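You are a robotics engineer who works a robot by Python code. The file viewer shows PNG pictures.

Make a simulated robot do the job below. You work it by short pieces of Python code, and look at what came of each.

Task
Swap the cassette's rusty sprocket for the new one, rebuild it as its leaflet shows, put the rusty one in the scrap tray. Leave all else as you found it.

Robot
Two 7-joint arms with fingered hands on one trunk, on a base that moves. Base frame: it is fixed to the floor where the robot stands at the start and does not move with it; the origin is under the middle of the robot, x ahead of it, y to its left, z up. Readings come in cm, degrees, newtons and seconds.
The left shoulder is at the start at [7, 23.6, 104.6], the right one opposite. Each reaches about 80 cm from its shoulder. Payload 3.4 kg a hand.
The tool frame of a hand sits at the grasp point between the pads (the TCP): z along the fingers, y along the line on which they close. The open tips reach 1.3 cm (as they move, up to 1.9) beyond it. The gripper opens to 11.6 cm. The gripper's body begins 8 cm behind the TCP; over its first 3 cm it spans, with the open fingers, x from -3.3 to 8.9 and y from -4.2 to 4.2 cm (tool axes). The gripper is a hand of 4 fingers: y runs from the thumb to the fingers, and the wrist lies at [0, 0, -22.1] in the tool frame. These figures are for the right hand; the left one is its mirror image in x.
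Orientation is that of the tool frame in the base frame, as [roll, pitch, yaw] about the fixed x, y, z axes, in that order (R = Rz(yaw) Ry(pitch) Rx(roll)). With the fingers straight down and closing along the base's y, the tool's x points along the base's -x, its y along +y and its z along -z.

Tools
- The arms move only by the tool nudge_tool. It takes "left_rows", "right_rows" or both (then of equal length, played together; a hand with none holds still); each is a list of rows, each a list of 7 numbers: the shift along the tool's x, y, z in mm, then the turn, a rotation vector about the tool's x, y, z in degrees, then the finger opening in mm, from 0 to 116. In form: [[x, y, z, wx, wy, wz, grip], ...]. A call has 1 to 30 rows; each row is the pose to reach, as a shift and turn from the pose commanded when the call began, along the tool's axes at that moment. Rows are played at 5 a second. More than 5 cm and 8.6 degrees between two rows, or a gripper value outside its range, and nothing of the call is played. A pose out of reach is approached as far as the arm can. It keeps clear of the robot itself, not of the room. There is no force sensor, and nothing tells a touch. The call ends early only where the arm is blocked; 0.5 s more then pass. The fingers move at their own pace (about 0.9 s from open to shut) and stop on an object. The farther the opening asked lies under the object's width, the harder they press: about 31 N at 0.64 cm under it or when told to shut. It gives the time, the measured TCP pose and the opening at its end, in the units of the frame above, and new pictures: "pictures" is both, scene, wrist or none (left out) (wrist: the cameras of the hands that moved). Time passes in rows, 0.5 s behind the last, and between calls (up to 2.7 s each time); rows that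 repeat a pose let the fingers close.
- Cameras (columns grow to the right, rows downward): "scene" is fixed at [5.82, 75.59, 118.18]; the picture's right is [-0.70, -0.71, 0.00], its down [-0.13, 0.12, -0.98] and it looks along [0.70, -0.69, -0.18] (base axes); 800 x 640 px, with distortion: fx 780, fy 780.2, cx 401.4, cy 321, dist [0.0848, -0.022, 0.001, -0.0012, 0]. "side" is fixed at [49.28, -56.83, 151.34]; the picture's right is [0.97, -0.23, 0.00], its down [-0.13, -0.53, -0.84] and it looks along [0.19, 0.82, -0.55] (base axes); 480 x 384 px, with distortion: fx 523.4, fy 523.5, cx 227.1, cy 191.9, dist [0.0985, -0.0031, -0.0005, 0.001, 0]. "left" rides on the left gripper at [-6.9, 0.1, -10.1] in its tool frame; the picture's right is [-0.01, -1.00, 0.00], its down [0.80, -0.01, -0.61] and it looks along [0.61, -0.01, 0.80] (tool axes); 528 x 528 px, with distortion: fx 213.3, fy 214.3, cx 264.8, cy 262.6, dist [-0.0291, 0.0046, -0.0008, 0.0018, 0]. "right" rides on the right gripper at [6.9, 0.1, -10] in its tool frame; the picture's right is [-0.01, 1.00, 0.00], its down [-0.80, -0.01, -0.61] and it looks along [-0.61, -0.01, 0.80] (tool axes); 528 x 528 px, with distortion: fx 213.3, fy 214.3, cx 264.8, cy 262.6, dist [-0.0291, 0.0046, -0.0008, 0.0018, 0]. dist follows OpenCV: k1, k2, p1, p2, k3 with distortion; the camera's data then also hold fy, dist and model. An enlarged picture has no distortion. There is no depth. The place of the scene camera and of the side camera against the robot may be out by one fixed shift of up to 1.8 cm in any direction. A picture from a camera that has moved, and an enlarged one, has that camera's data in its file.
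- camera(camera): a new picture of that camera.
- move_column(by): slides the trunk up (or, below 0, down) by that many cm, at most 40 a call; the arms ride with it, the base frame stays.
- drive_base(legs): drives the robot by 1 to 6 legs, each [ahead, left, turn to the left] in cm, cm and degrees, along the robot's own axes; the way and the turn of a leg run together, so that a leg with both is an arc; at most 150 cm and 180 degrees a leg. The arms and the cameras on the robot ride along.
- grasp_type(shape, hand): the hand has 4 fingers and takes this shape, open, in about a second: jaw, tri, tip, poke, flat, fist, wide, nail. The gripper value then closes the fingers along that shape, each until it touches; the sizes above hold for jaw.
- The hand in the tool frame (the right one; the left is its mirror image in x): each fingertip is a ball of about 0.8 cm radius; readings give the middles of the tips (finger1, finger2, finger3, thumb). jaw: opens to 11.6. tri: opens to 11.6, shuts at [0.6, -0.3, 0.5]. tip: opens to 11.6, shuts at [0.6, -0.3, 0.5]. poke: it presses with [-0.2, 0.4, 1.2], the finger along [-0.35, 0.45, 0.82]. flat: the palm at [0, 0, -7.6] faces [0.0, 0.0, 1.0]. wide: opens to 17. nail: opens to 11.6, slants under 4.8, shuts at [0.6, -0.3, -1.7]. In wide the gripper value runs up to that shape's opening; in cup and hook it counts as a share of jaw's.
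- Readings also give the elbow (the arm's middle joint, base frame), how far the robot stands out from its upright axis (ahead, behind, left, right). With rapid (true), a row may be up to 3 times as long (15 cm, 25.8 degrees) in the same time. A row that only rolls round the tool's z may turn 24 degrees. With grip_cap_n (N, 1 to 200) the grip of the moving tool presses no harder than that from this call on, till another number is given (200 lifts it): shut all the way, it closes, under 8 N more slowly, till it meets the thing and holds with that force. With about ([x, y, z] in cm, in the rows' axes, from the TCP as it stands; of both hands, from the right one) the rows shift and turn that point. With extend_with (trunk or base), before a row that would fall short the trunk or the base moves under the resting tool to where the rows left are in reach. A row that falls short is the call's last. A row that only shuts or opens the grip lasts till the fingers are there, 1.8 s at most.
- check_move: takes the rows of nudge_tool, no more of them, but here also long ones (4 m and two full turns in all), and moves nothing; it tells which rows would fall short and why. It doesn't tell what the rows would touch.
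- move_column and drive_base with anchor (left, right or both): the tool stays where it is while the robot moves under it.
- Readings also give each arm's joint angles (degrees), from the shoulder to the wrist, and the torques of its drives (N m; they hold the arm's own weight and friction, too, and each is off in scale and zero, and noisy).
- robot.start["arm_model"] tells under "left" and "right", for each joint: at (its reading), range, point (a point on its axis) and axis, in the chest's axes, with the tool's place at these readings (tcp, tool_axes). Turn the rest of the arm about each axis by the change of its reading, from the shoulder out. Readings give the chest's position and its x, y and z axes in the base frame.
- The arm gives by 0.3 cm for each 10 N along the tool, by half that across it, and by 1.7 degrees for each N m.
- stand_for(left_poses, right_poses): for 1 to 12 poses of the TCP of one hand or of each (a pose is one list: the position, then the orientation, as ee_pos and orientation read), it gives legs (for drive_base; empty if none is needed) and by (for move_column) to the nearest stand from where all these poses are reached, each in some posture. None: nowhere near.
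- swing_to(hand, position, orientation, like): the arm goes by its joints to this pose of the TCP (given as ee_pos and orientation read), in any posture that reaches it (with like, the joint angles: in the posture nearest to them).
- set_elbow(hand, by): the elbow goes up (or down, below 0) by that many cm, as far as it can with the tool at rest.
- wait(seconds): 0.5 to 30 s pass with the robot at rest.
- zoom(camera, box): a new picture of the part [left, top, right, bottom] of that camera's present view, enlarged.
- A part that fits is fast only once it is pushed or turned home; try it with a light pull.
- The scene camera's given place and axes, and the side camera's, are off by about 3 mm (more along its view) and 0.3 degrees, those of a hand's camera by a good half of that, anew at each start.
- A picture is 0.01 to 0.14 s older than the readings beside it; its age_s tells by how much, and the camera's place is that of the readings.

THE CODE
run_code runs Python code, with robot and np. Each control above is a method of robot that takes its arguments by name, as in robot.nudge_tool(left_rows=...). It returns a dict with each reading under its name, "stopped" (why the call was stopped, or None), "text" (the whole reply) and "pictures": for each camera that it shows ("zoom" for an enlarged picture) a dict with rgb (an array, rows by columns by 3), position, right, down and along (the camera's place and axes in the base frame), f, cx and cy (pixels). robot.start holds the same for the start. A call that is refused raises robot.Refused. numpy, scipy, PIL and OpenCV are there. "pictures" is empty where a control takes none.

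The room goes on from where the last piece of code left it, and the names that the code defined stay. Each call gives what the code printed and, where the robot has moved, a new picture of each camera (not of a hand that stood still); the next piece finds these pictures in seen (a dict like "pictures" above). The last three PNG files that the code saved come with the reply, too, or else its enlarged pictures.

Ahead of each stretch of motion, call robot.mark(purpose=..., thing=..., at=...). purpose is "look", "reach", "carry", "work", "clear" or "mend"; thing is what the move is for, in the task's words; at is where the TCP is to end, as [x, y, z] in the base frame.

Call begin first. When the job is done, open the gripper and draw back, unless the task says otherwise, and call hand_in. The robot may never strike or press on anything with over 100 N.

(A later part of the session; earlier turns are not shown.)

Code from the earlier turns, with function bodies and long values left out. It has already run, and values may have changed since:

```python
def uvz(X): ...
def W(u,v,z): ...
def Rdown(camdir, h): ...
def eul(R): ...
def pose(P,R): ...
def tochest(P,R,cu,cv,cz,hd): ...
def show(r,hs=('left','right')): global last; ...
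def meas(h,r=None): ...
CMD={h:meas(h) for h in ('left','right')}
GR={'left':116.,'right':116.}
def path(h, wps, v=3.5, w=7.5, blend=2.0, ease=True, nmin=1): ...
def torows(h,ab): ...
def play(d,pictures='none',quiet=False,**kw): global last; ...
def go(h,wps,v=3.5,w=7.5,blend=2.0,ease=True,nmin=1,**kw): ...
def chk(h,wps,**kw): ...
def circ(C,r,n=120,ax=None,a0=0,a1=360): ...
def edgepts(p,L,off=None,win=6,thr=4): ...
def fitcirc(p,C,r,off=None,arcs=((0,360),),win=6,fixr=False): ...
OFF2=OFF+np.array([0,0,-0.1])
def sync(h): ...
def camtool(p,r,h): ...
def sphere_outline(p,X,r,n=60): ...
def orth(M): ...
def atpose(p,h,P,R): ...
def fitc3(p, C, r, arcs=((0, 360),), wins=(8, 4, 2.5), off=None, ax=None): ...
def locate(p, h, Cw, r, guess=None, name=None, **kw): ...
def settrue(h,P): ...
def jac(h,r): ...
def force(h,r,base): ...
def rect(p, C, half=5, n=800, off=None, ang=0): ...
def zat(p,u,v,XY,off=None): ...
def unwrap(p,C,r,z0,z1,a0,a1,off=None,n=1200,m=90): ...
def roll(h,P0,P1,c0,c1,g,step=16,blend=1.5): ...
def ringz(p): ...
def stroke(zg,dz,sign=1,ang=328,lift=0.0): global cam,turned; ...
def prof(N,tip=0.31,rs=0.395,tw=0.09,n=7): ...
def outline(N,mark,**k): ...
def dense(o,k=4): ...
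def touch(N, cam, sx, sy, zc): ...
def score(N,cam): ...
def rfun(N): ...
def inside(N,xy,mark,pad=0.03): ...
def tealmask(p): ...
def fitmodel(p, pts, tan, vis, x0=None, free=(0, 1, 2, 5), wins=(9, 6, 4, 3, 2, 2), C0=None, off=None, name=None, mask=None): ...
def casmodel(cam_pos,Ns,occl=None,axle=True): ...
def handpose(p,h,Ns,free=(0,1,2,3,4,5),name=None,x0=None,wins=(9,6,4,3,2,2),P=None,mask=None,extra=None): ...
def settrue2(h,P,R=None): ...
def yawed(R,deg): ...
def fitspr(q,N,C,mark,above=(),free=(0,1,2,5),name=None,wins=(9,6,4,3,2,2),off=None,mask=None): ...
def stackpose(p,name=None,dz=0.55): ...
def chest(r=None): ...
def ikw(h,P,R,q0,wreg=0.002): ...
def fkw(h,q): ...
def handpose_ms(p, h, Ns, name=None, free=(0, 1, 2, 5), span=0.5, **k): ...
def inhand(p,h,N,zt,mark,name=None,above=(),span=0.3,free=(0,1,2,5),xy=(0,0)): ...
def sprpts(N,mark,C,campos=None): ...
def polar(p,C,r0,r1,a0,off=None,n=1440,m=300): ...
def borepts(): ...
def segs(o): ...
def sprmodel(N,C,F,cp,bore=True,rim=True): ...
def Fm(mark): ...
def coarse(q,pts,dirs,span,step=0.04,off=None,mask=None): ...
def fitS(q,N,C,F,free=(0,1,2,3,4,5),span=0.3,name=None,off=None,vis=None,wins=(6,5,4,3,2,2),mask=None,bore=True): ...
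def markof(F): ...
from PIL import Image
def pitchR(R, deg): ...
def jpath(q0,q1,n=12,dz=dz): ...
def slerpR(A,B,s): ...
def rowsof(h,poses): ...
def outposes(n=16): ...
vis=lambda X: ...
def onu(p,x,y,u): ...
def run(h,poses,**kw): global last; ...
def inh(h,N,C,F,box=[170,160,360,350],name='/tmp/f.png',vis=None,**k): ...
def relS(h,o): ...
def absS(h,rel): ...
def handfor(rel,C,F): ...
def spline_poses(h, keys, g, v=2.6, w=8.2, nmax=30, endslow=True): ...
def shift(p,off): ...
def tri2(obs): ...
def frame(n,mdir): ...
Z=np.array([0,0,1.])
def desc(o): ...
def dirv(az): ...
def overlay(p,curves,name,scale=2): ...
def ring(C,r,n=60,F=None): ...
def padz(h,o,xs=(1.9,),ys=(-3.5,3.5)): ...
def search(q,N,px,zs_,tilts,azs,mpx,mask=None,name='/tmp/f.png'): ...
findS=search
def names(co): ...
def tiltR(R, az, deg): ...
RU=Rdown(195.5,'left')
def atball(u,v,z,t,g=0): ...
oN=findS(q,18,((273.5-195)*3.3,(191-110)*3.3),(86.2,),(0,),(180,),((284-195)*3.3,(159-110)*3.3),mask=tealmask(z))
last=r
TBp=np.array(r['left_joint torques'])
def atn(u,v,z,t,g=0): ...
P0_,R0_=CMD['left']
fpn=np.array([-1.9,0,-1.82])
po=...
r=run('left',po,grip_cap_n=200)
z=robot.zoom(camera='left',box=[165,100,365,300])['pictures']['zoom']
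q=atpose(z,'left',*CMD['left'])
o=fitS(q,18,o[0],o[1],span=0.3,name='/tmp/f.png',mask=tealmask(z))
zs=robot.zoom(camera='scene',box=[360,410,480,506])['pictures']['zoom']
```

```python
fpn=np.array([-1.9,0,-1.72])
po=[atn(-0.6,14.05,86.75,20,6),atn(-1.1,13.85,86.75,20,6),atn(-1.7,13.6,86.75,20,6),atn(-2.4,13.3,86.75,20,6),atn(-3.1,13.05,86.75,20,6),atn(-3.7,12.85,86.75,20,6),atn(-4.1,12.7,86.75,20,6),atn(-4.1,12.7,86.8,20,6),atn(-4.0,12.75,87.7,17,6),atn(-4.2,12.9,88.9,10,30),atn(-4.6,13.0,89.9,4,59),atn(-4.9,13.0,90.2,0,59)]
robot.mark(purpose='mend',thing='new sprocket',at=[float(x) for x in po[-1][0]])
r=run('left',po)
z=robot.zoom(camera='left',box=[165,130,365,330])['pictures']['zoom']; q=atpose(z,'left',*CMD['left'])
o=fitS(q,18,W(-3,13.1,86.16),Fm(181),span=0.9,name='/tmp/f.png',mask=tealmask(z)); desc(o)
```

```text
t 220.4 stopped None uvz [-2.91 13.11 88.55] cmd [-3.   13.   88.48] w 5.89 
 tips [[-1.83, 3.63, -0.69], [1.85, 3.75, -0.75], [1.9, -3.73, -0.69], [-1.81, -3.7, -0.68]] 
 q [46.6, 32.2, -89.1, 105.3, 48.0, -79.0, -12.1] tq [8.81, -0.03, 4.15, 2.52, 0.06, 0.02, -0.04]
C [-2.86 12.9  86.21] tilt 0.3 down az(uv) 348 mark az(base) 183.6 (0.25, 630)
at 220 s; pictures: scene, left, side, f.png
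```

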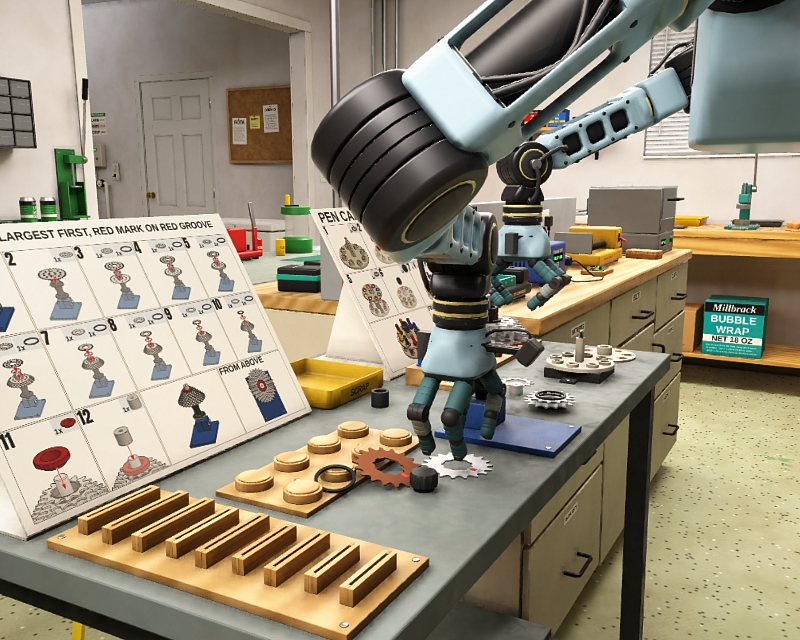

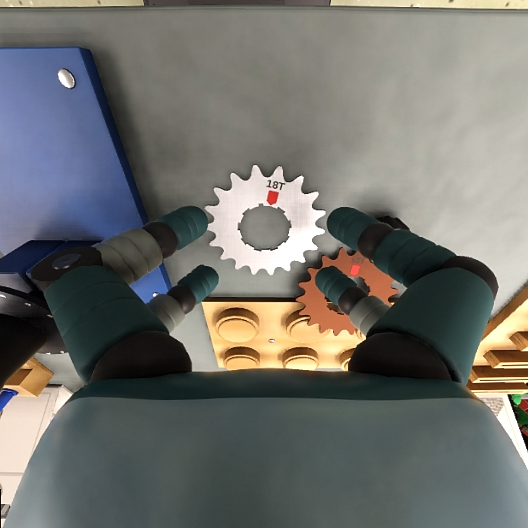

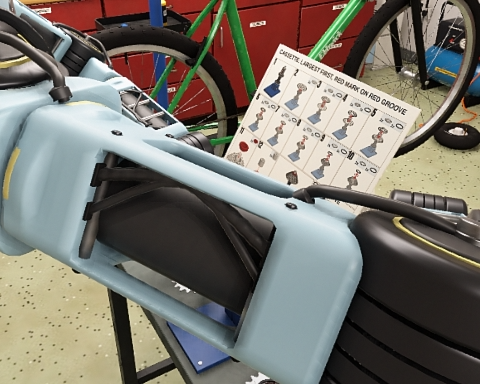

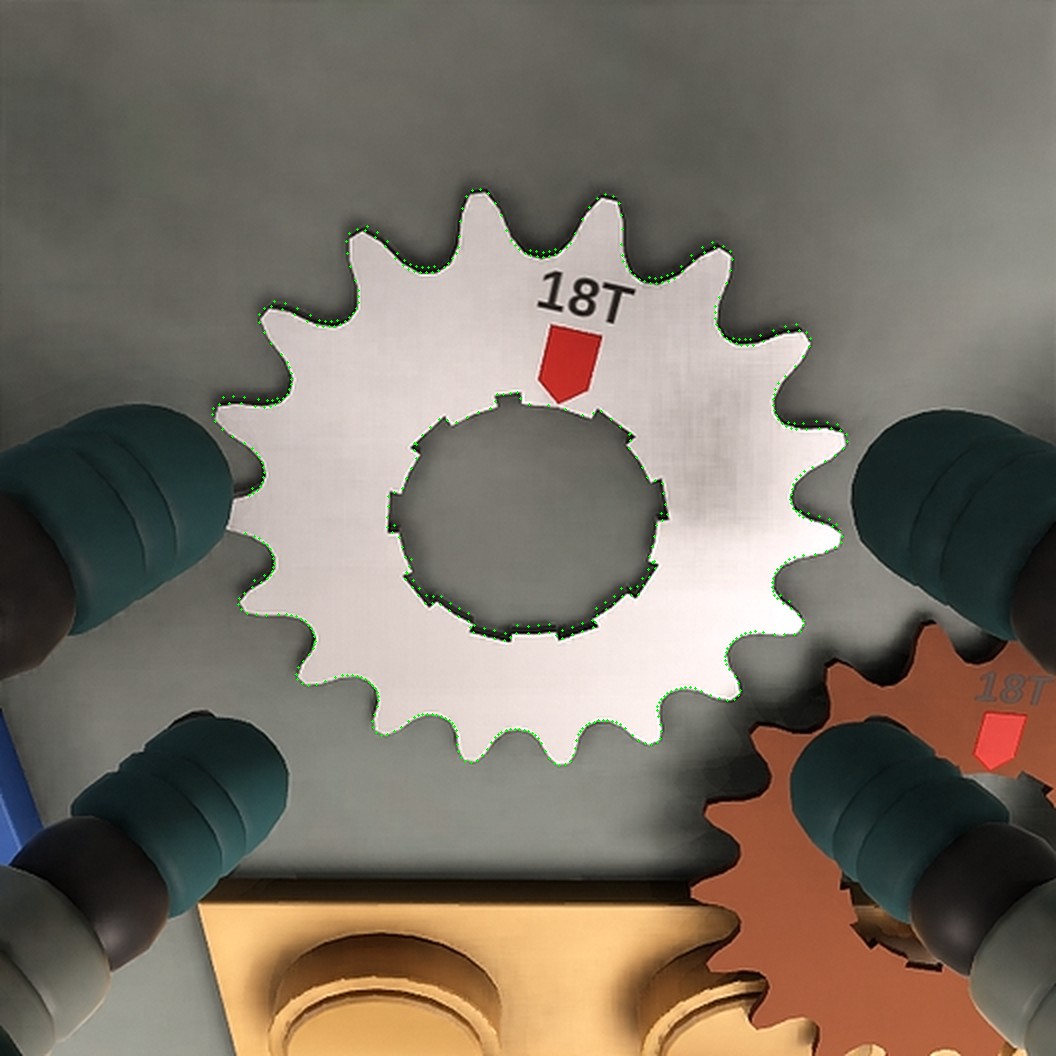

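```python
oN=o
zs=robot.zoom(camera='scene',box=[295,405,465,541])['pictures']['zoom']; qs=shift(zs,OFF2)
Image.fromarray(zs['rgb']).save('/tmp/zs.png')
oRs=findS(qs,18,(435,290),(86.9,87.2),(10,16),(180,200,215),(515,335),mask=np.zeros(zs['rgb'].shape[:2],bool),name='/tmp/f2.png')
```

```text
C [ 2.18 19.44 87.29] tilt 15.1 down az(uv) 176 mark az(base) 190.8 (0.25, 680)
at 220 s; pictures: zs.png, f2.png
```

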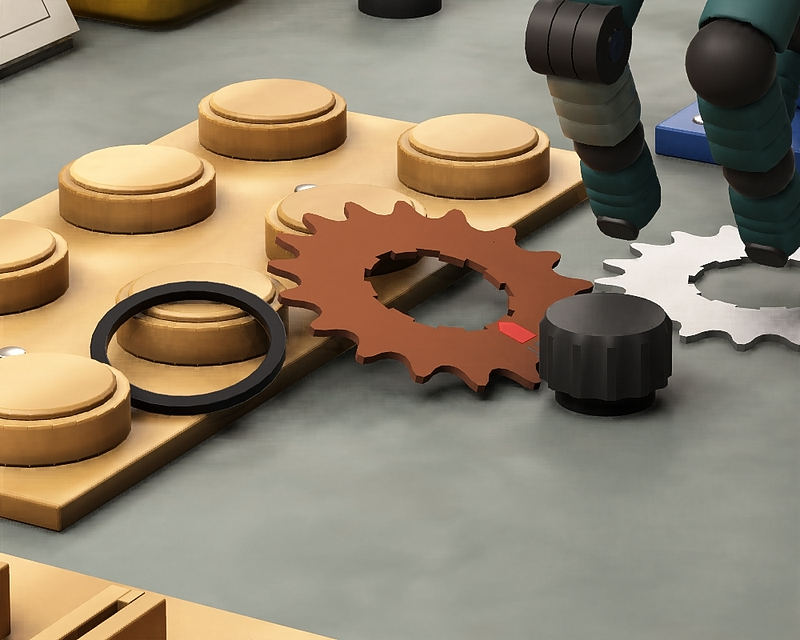

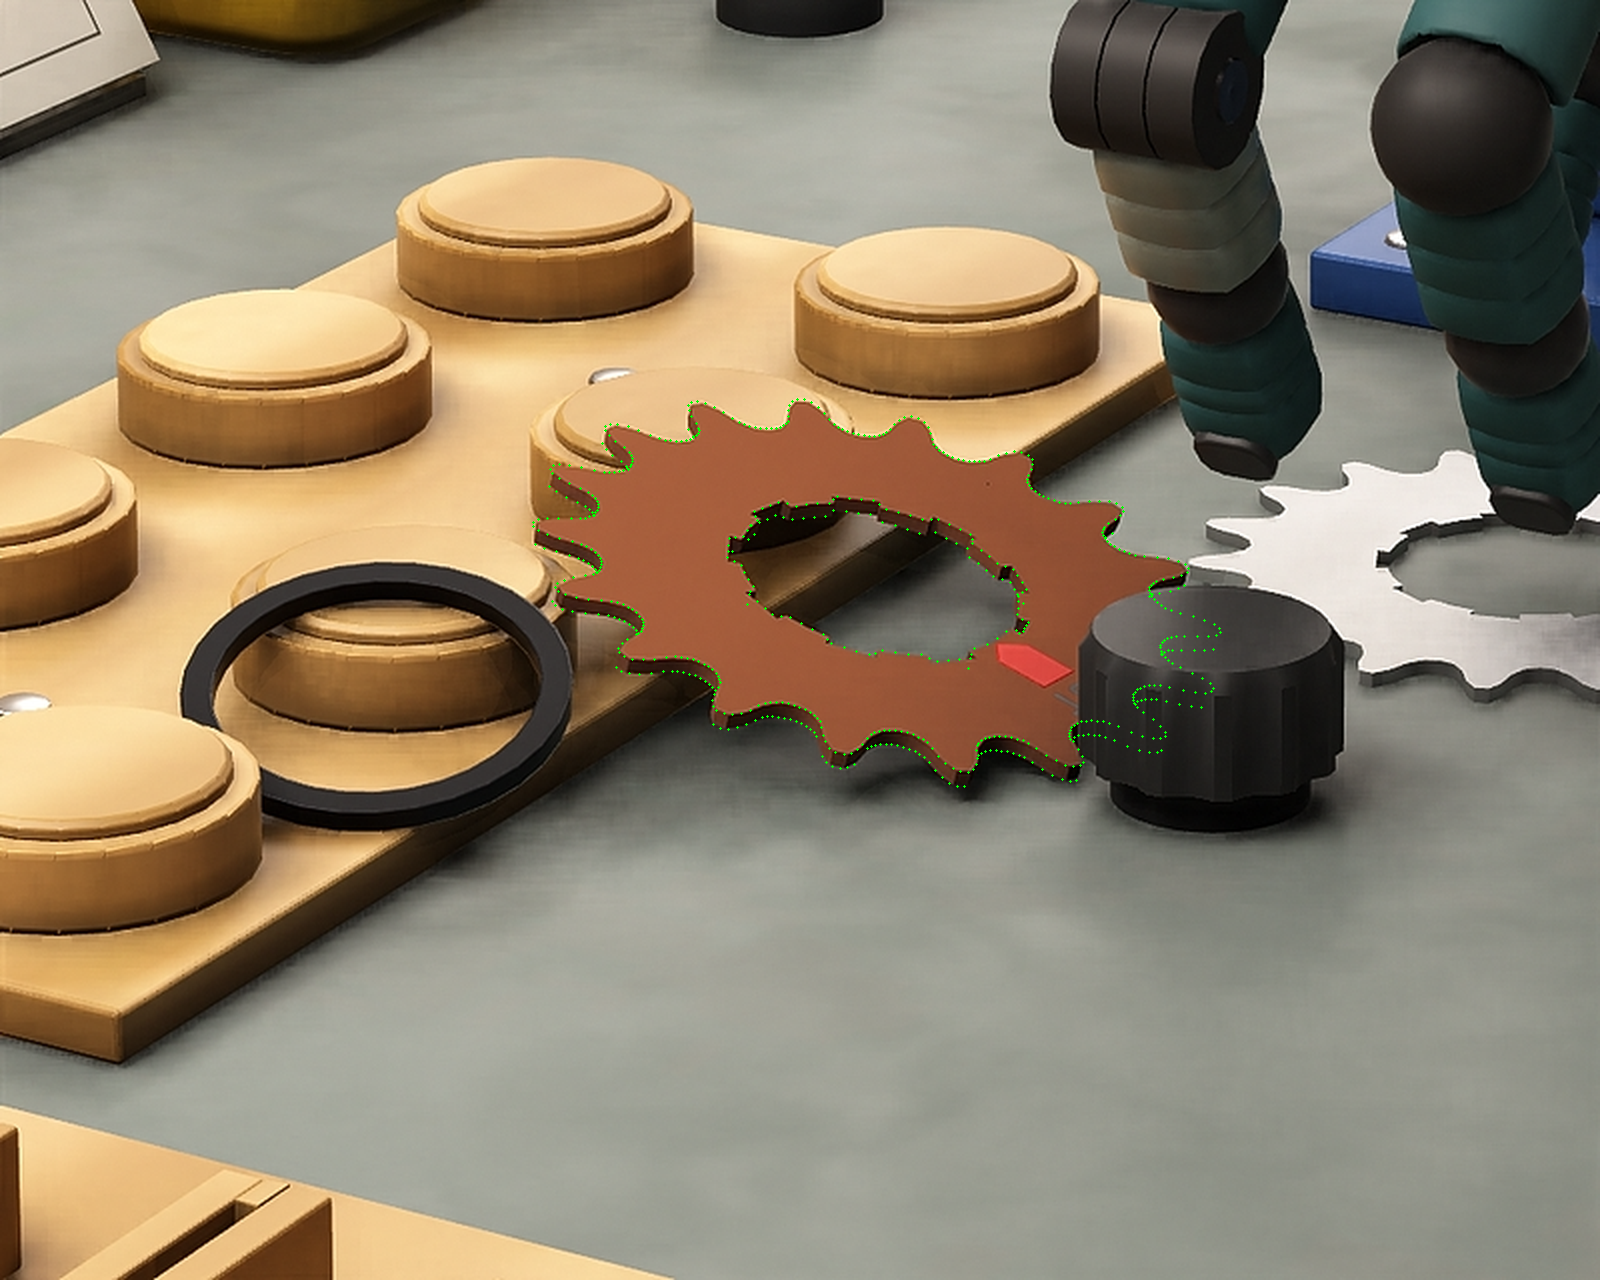

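```python
Rg=Rdown(210.5,'left'); Cg=oN[0]*np.array([1,1,0])
TBp=np.array(last['left_joint torques'])
robot.mark(purpose='reach',thing='new sprocket',at=[float(x) for x in Cg+86.1*Z])
po=[(Cg+88.1*Z,Rdown(203,'left'),59),(Cg+87.5*Z,Rg,59),(Cg+86.9*Z,Rg,59),(Cg+86.45*Z,Rg,59),(Cg+86.15*Z,Rg,59)]
r=run('left',po)
print(force('left',r,TBp))
o,z=inh('left',18,oN[0],oN[1],span=0.3)
```

```text
t 222.1 stopped None uvz [-2.86 13.02 86.28] cmd [-2.86 12.9  86.15] w 5.89 
 tips [[-1.83, 3.63, -0.69], [1.85, 3.75, -0.75], [1.9, -3.73, -0.69], [-1.81, -3.7, -0.68]] 
 q [42.5, 30.6, -87.0, 100.9, 45.1, -77.8, 0.3] tq [7.5, 0.25, 3.51, 3.18, 0.06, 0.03, 0.01]
[-0.89 -0.44 -1.49  0.05 -0.13  0.03]
in tool frame [0.012 0.097 0.009] normal [ 0.004 -0.001 -1.   ] mark [-0.892 -0.453 -0.003] (0.26, 609)
at 222 s; pictures: scene, left, side, f.png
```

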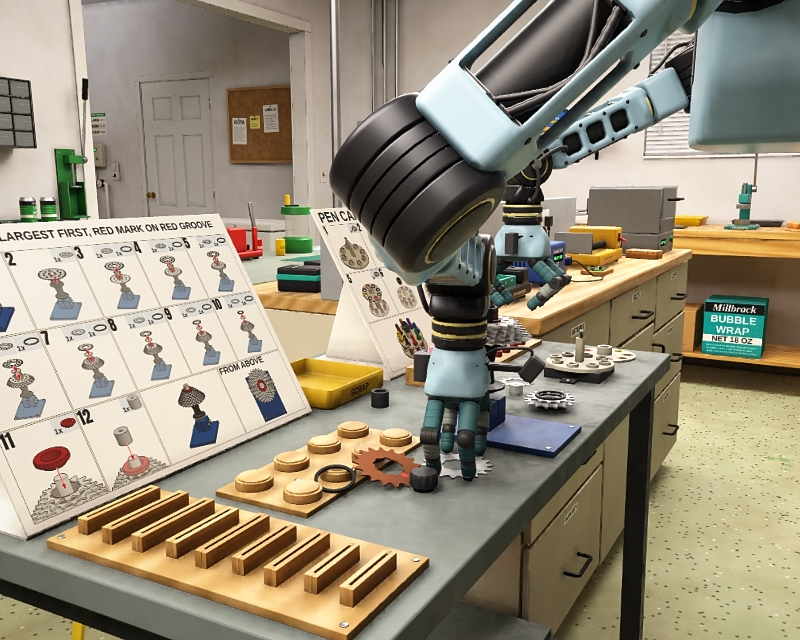

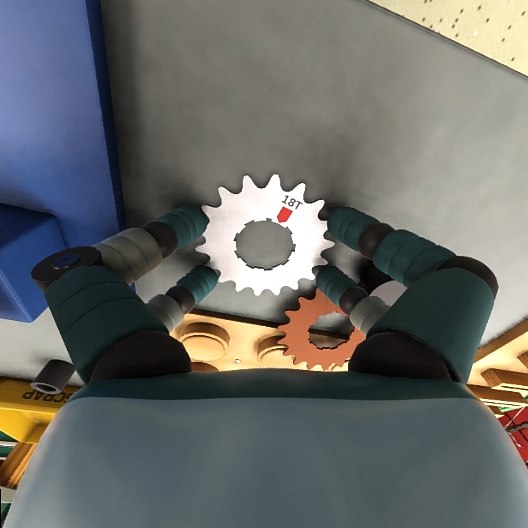

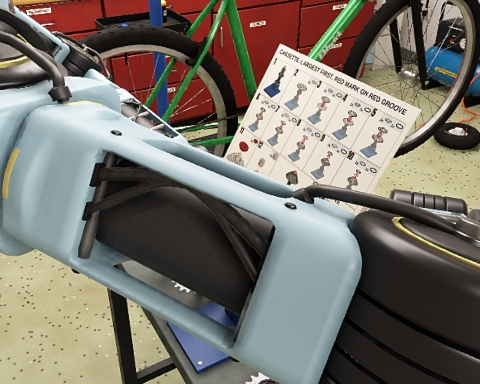

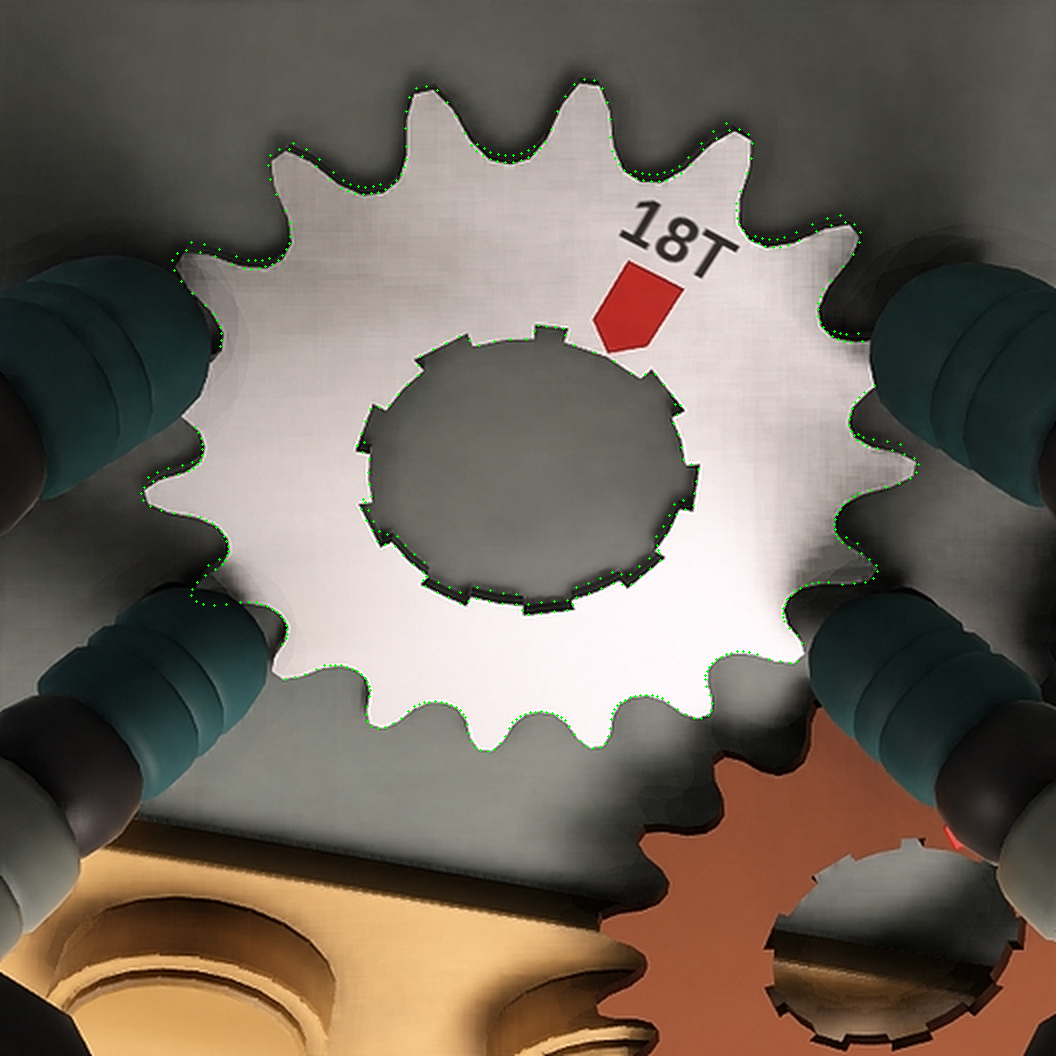

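```python
Cg2=Cg+Rg@np.array([0,0.09,0])
po=[(Cg2+85.95*Z,Rg,59),(Cg2+85.85*Z,Rg,0),(Cg2+85.75*Z,Rg,0),(Cg2+85.7*Z,Rg,0),(Cg2+85.7*Z,Rg,0)]
r=run('left',po,grip_cap_n=10)
print(force('left',r,TBp))
o,z=inh('left',18,o[0]-0.15*Z,o[1],span=0.3)
```

```text
t 223.1 stopped None uvz [-2.82 12.8  86.02] cmd [-2.84 12.81 85.7 ] w 5.53 
 tips [[-1.8, 3.49, -0.86], [1.9, 3.56, -0.84], [1.88, -3.42, -0.88], [-1.97, -3.4, -0.93]] 
 q [42.3, 30.1, -87.0, 100.2, 45.0, -77.4, 0.1] tq [5.89, 0.29, 2.1, 1.02, -0.07, 0.33, -0.02]
[  0.82  -1.41 -10.48   0.07  -0.06   0.01]
in tool frame [ 0.053 -0.022 -0.164] normal [ 0.004  0.001 -1.   ] mark [-0.891 -0.454 -0.004] (0.25, 576)
at 223 s; pictures: scene, left, side, f.png
```

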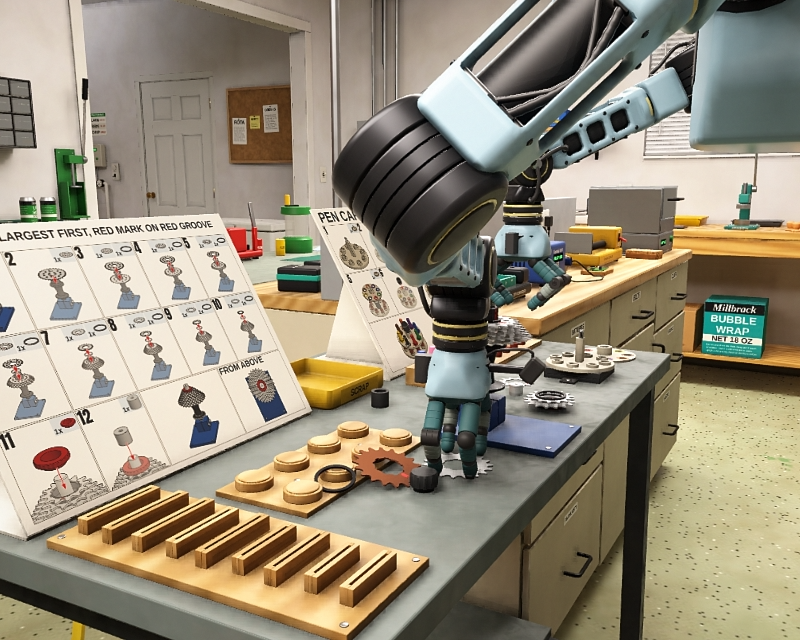

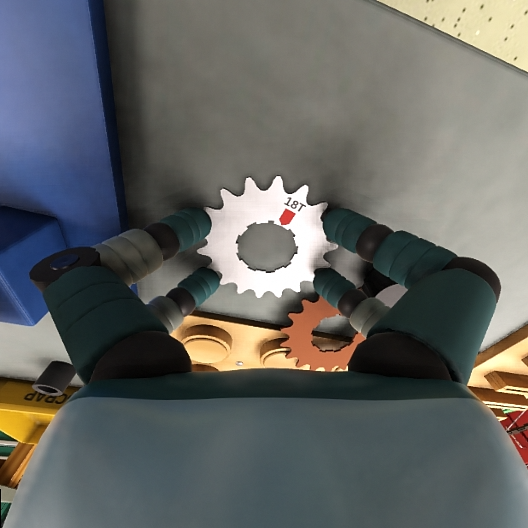

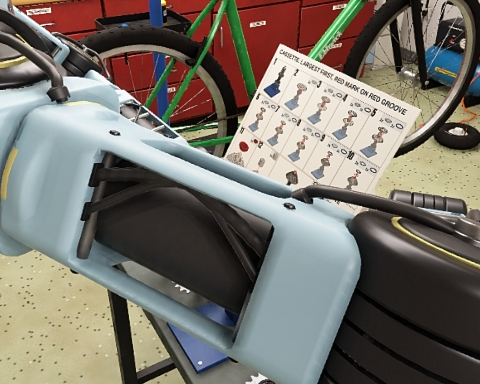

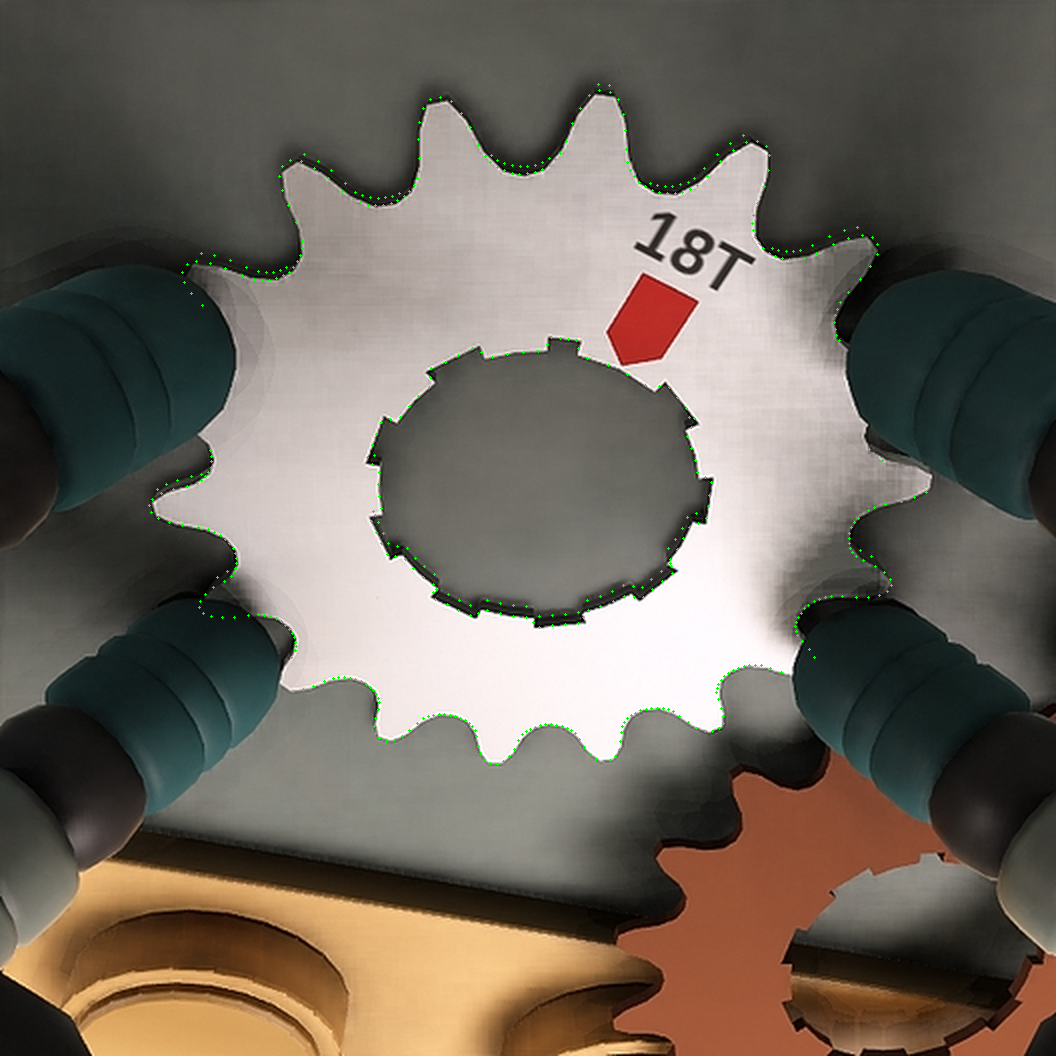

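```python
rel=relS('left',o)
robot.mark(purpose='carry',thing='new sprocket',at=[float(x) for x in Cg2+87.3*Z])
po=[(Cg2+zz*Z,Rg,0) for zz in (85.8,85.87,85.95,86.1,86.6,87.3)]
r=run('left',po)
o,z=inh('left',18,*absS('left',rel),span=0.3)
rel=relS('left',o)
```

```text
t 224.8 stopped None uvz [-2.83 12.7  87.45] cmd [-2.84 12.81 87.3 ] w 5.53 
 tips [[-1.8, 3.49, -0.86], [1.91, 3.6, -0.83], [1.88, -3.42, -0.88], [-1.97, -3.4, -0.93]] 
 q [43.1, 30.9, -86.3, 102.9, 45.8, -79.7, 0.9] tq [8.92, 0.5, 4.06, 3.09, 0.12, -0.06, -0.02]
in tool frame [ 0.07  -0.005 -0.154] normal [ 0.007  0.005 -1.   ] mark [-0.89  -0.457 -0.009] (0.25, 602)
at 225 s; pictures: scene, left, side, f.png
```

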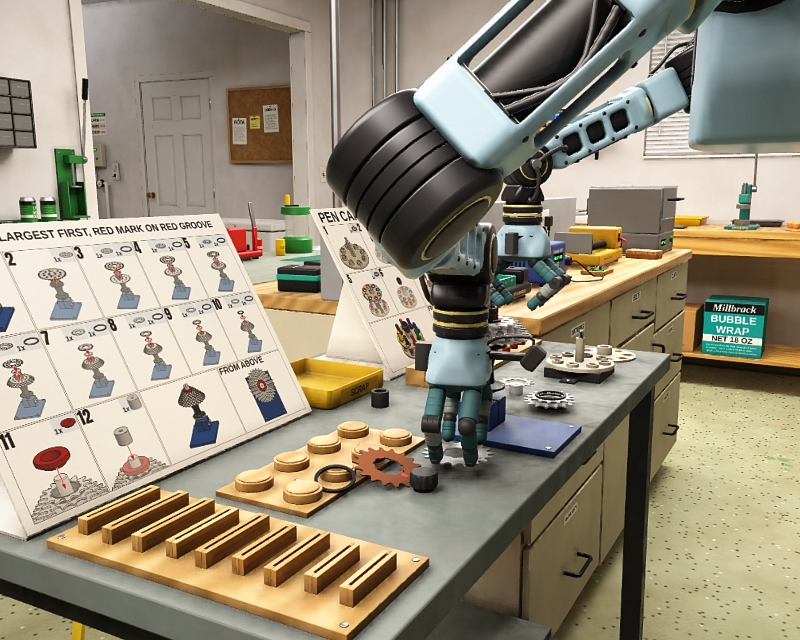

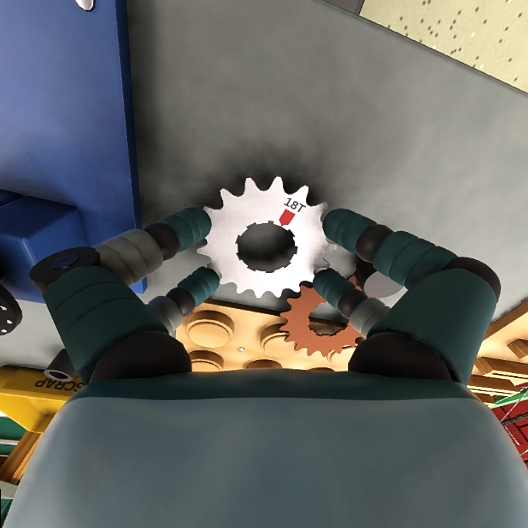

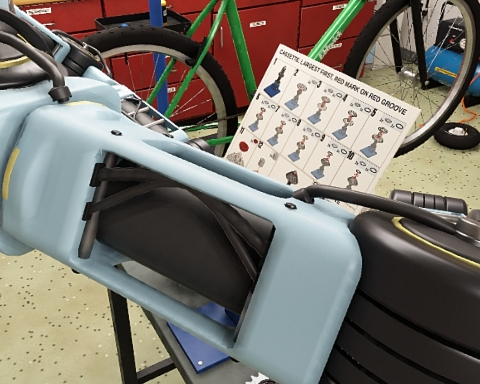

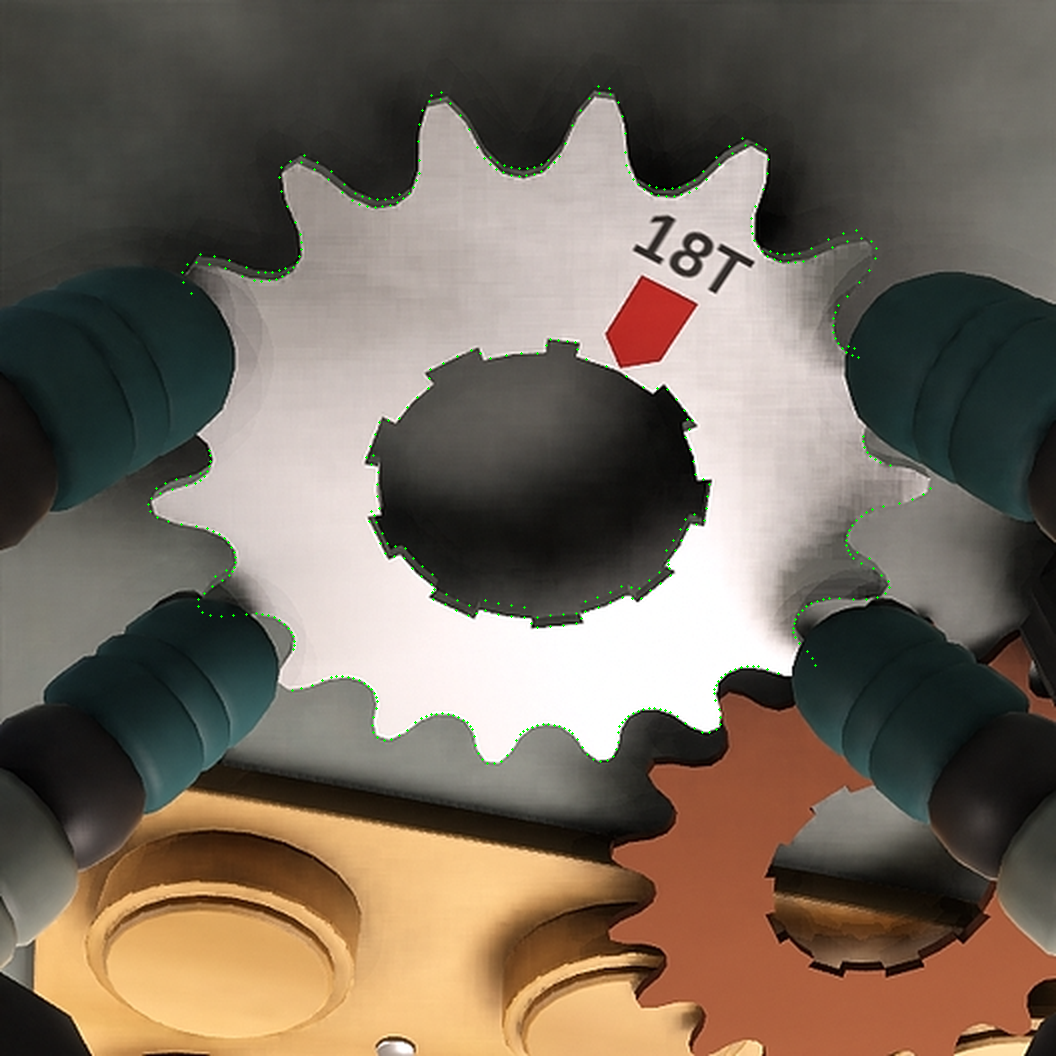

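```python
keys=[(W(-2.3,12.5,88.6),Rdown(206,'left')),(W(1.5,11.6,89.2),Rdown(198,'left')),(W(7,10.9,89.1),RU),(W(9.2,10.8,88.5),RU),(W(9.35,10.8,87.75),RU)]
po=spline_poses('left',keys,0,v=2.0)
po+=[(W(9.35,10.8,87.45),RU,0),(W(9.35,10.8,87.2),RU,0),(W(9.35,10.8,87.1),RU,0)]
print(len(po),[np.round(uvz(p[0]),1).tolist() for p in po])
robot.mark(purpose='mend',thing='new sprocket',at=[float(x) for x in po[-1][0]])
r=run('left',po)
o,z=inh('left',18,*absS('left',rel),span=0.3)
```

```text
11 [[-1.9, 12.4, 88.9], [-0.1, 11.9, 89.3], [1.8, 11.5, 89.2], [3.7, 11.2, 89.1], [5.7, 11.0, 89.1], [7.6, 10.9, 89.1], [9.1, 10.8, 88.7], [9.4, 10.8, 87.8], [9.4, 10.8, 87.4], [9.4, 10.8, 87.2], [9.4, 10.8, 87.1]]
t 227.2 stopped None uvz [ 9.5  11.07 87.79] cmd [ 9.35 10.8  87.1 ] w 5.53 
 tips [[-1.8, 3.49, -0.86], [1.91, 3.6, -0.83], [1.88, -3.42, -0.88], [-1.97, -3.4, -0.93]] 
 q [52.2, 16.5, -82.4, 71.8, 56.3, -75.4, -31.6] tq [5.81, -1.0, 1.11, 0.26, 0.12, 0.58, -0.05]
in tool frame [ 0.075 -0.003 -0.169] normal [ 0.004  0.005 -1.   ] mark [-0.889 -0.459 -0.006] (0.25, 606)
at 227 s; pictures: scene, left, side, f.png
```

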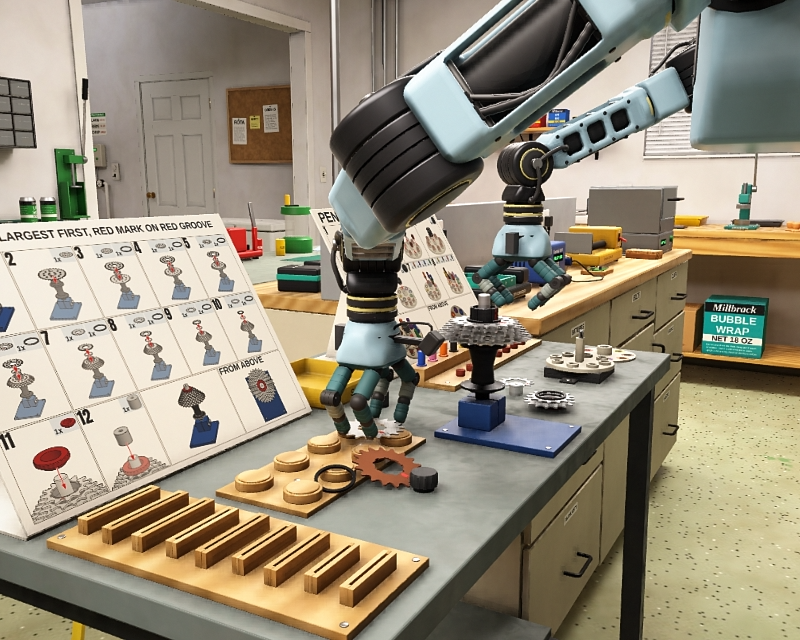

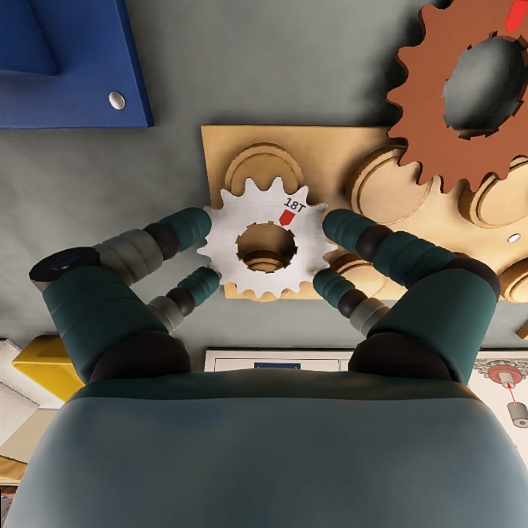

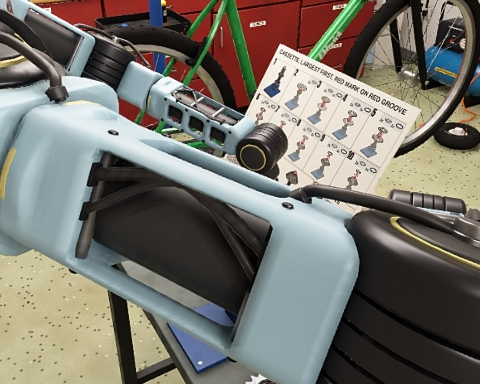

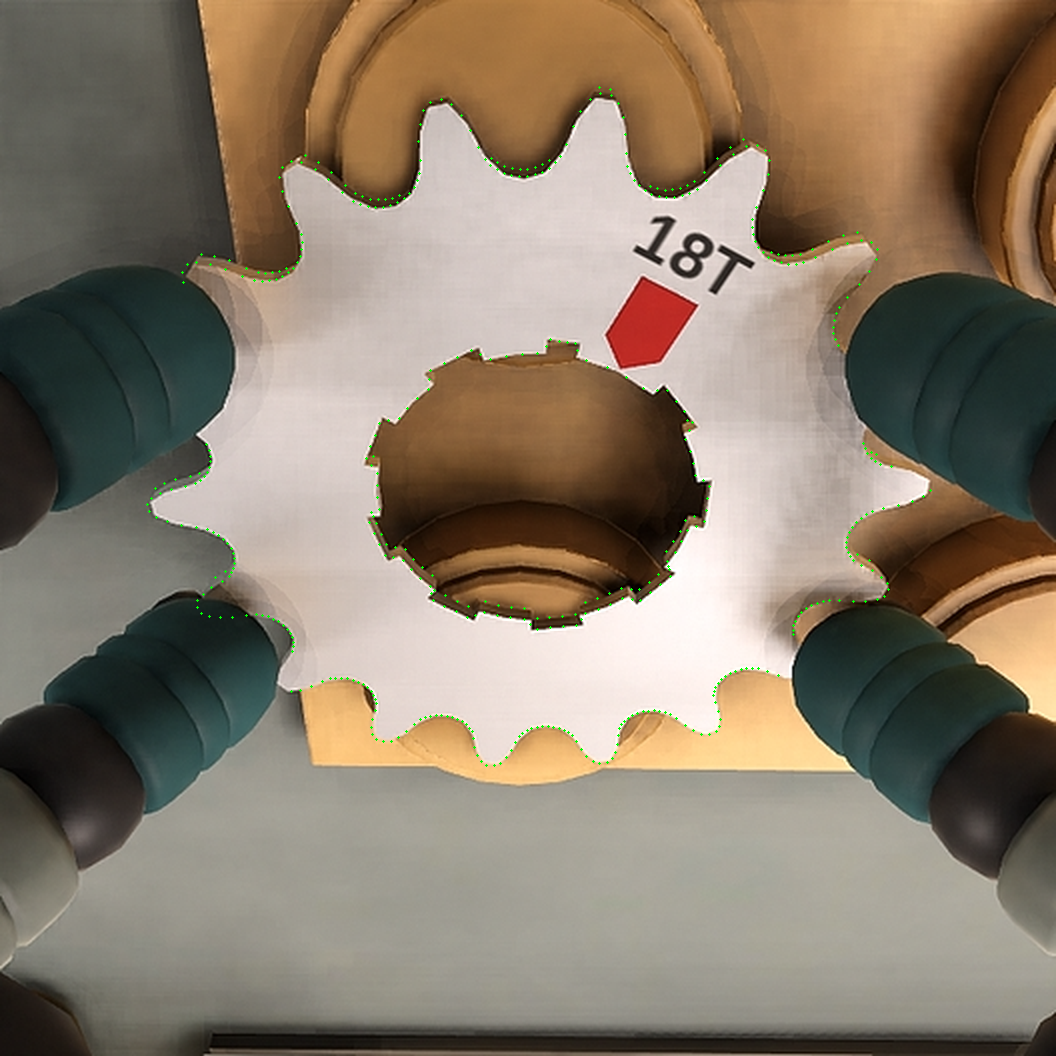

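```python
za=robot.zoom(camera='scene',box=[325,395,425,455])['pictures']['zoom']; Image.fromarray(za['rgb']).resize((1600,int(1600*za['rgb'].shape[0]/za['rgb'].shape[1])),Image.LANCZOS).save('/tmp/a.png')
zb=robot.zoom(camera='left',box=[175,240,245,310])['pictures']['zoom']; Image.fromarray(zb['rgb']).resize((1056,1056),Image.LANCZOS).save('/tmp/b.png')
zc=robot.zoom(camera='left',box=[285,240,355,310])['pictures']['zoom']; Image.fromarray(zc['rgb']).resize((1056,1056),Image.LANCZOS).save('/tmp/c.png')
print(np.hypot(*outline(18,0)[:,:2].T).max(),np.hypot(*outline(18,0)[:,:2].T).min())
```

```text
3.967840094571507 3.261819256796207
at 227 s; pictures: a.png, b.png, c.png
```

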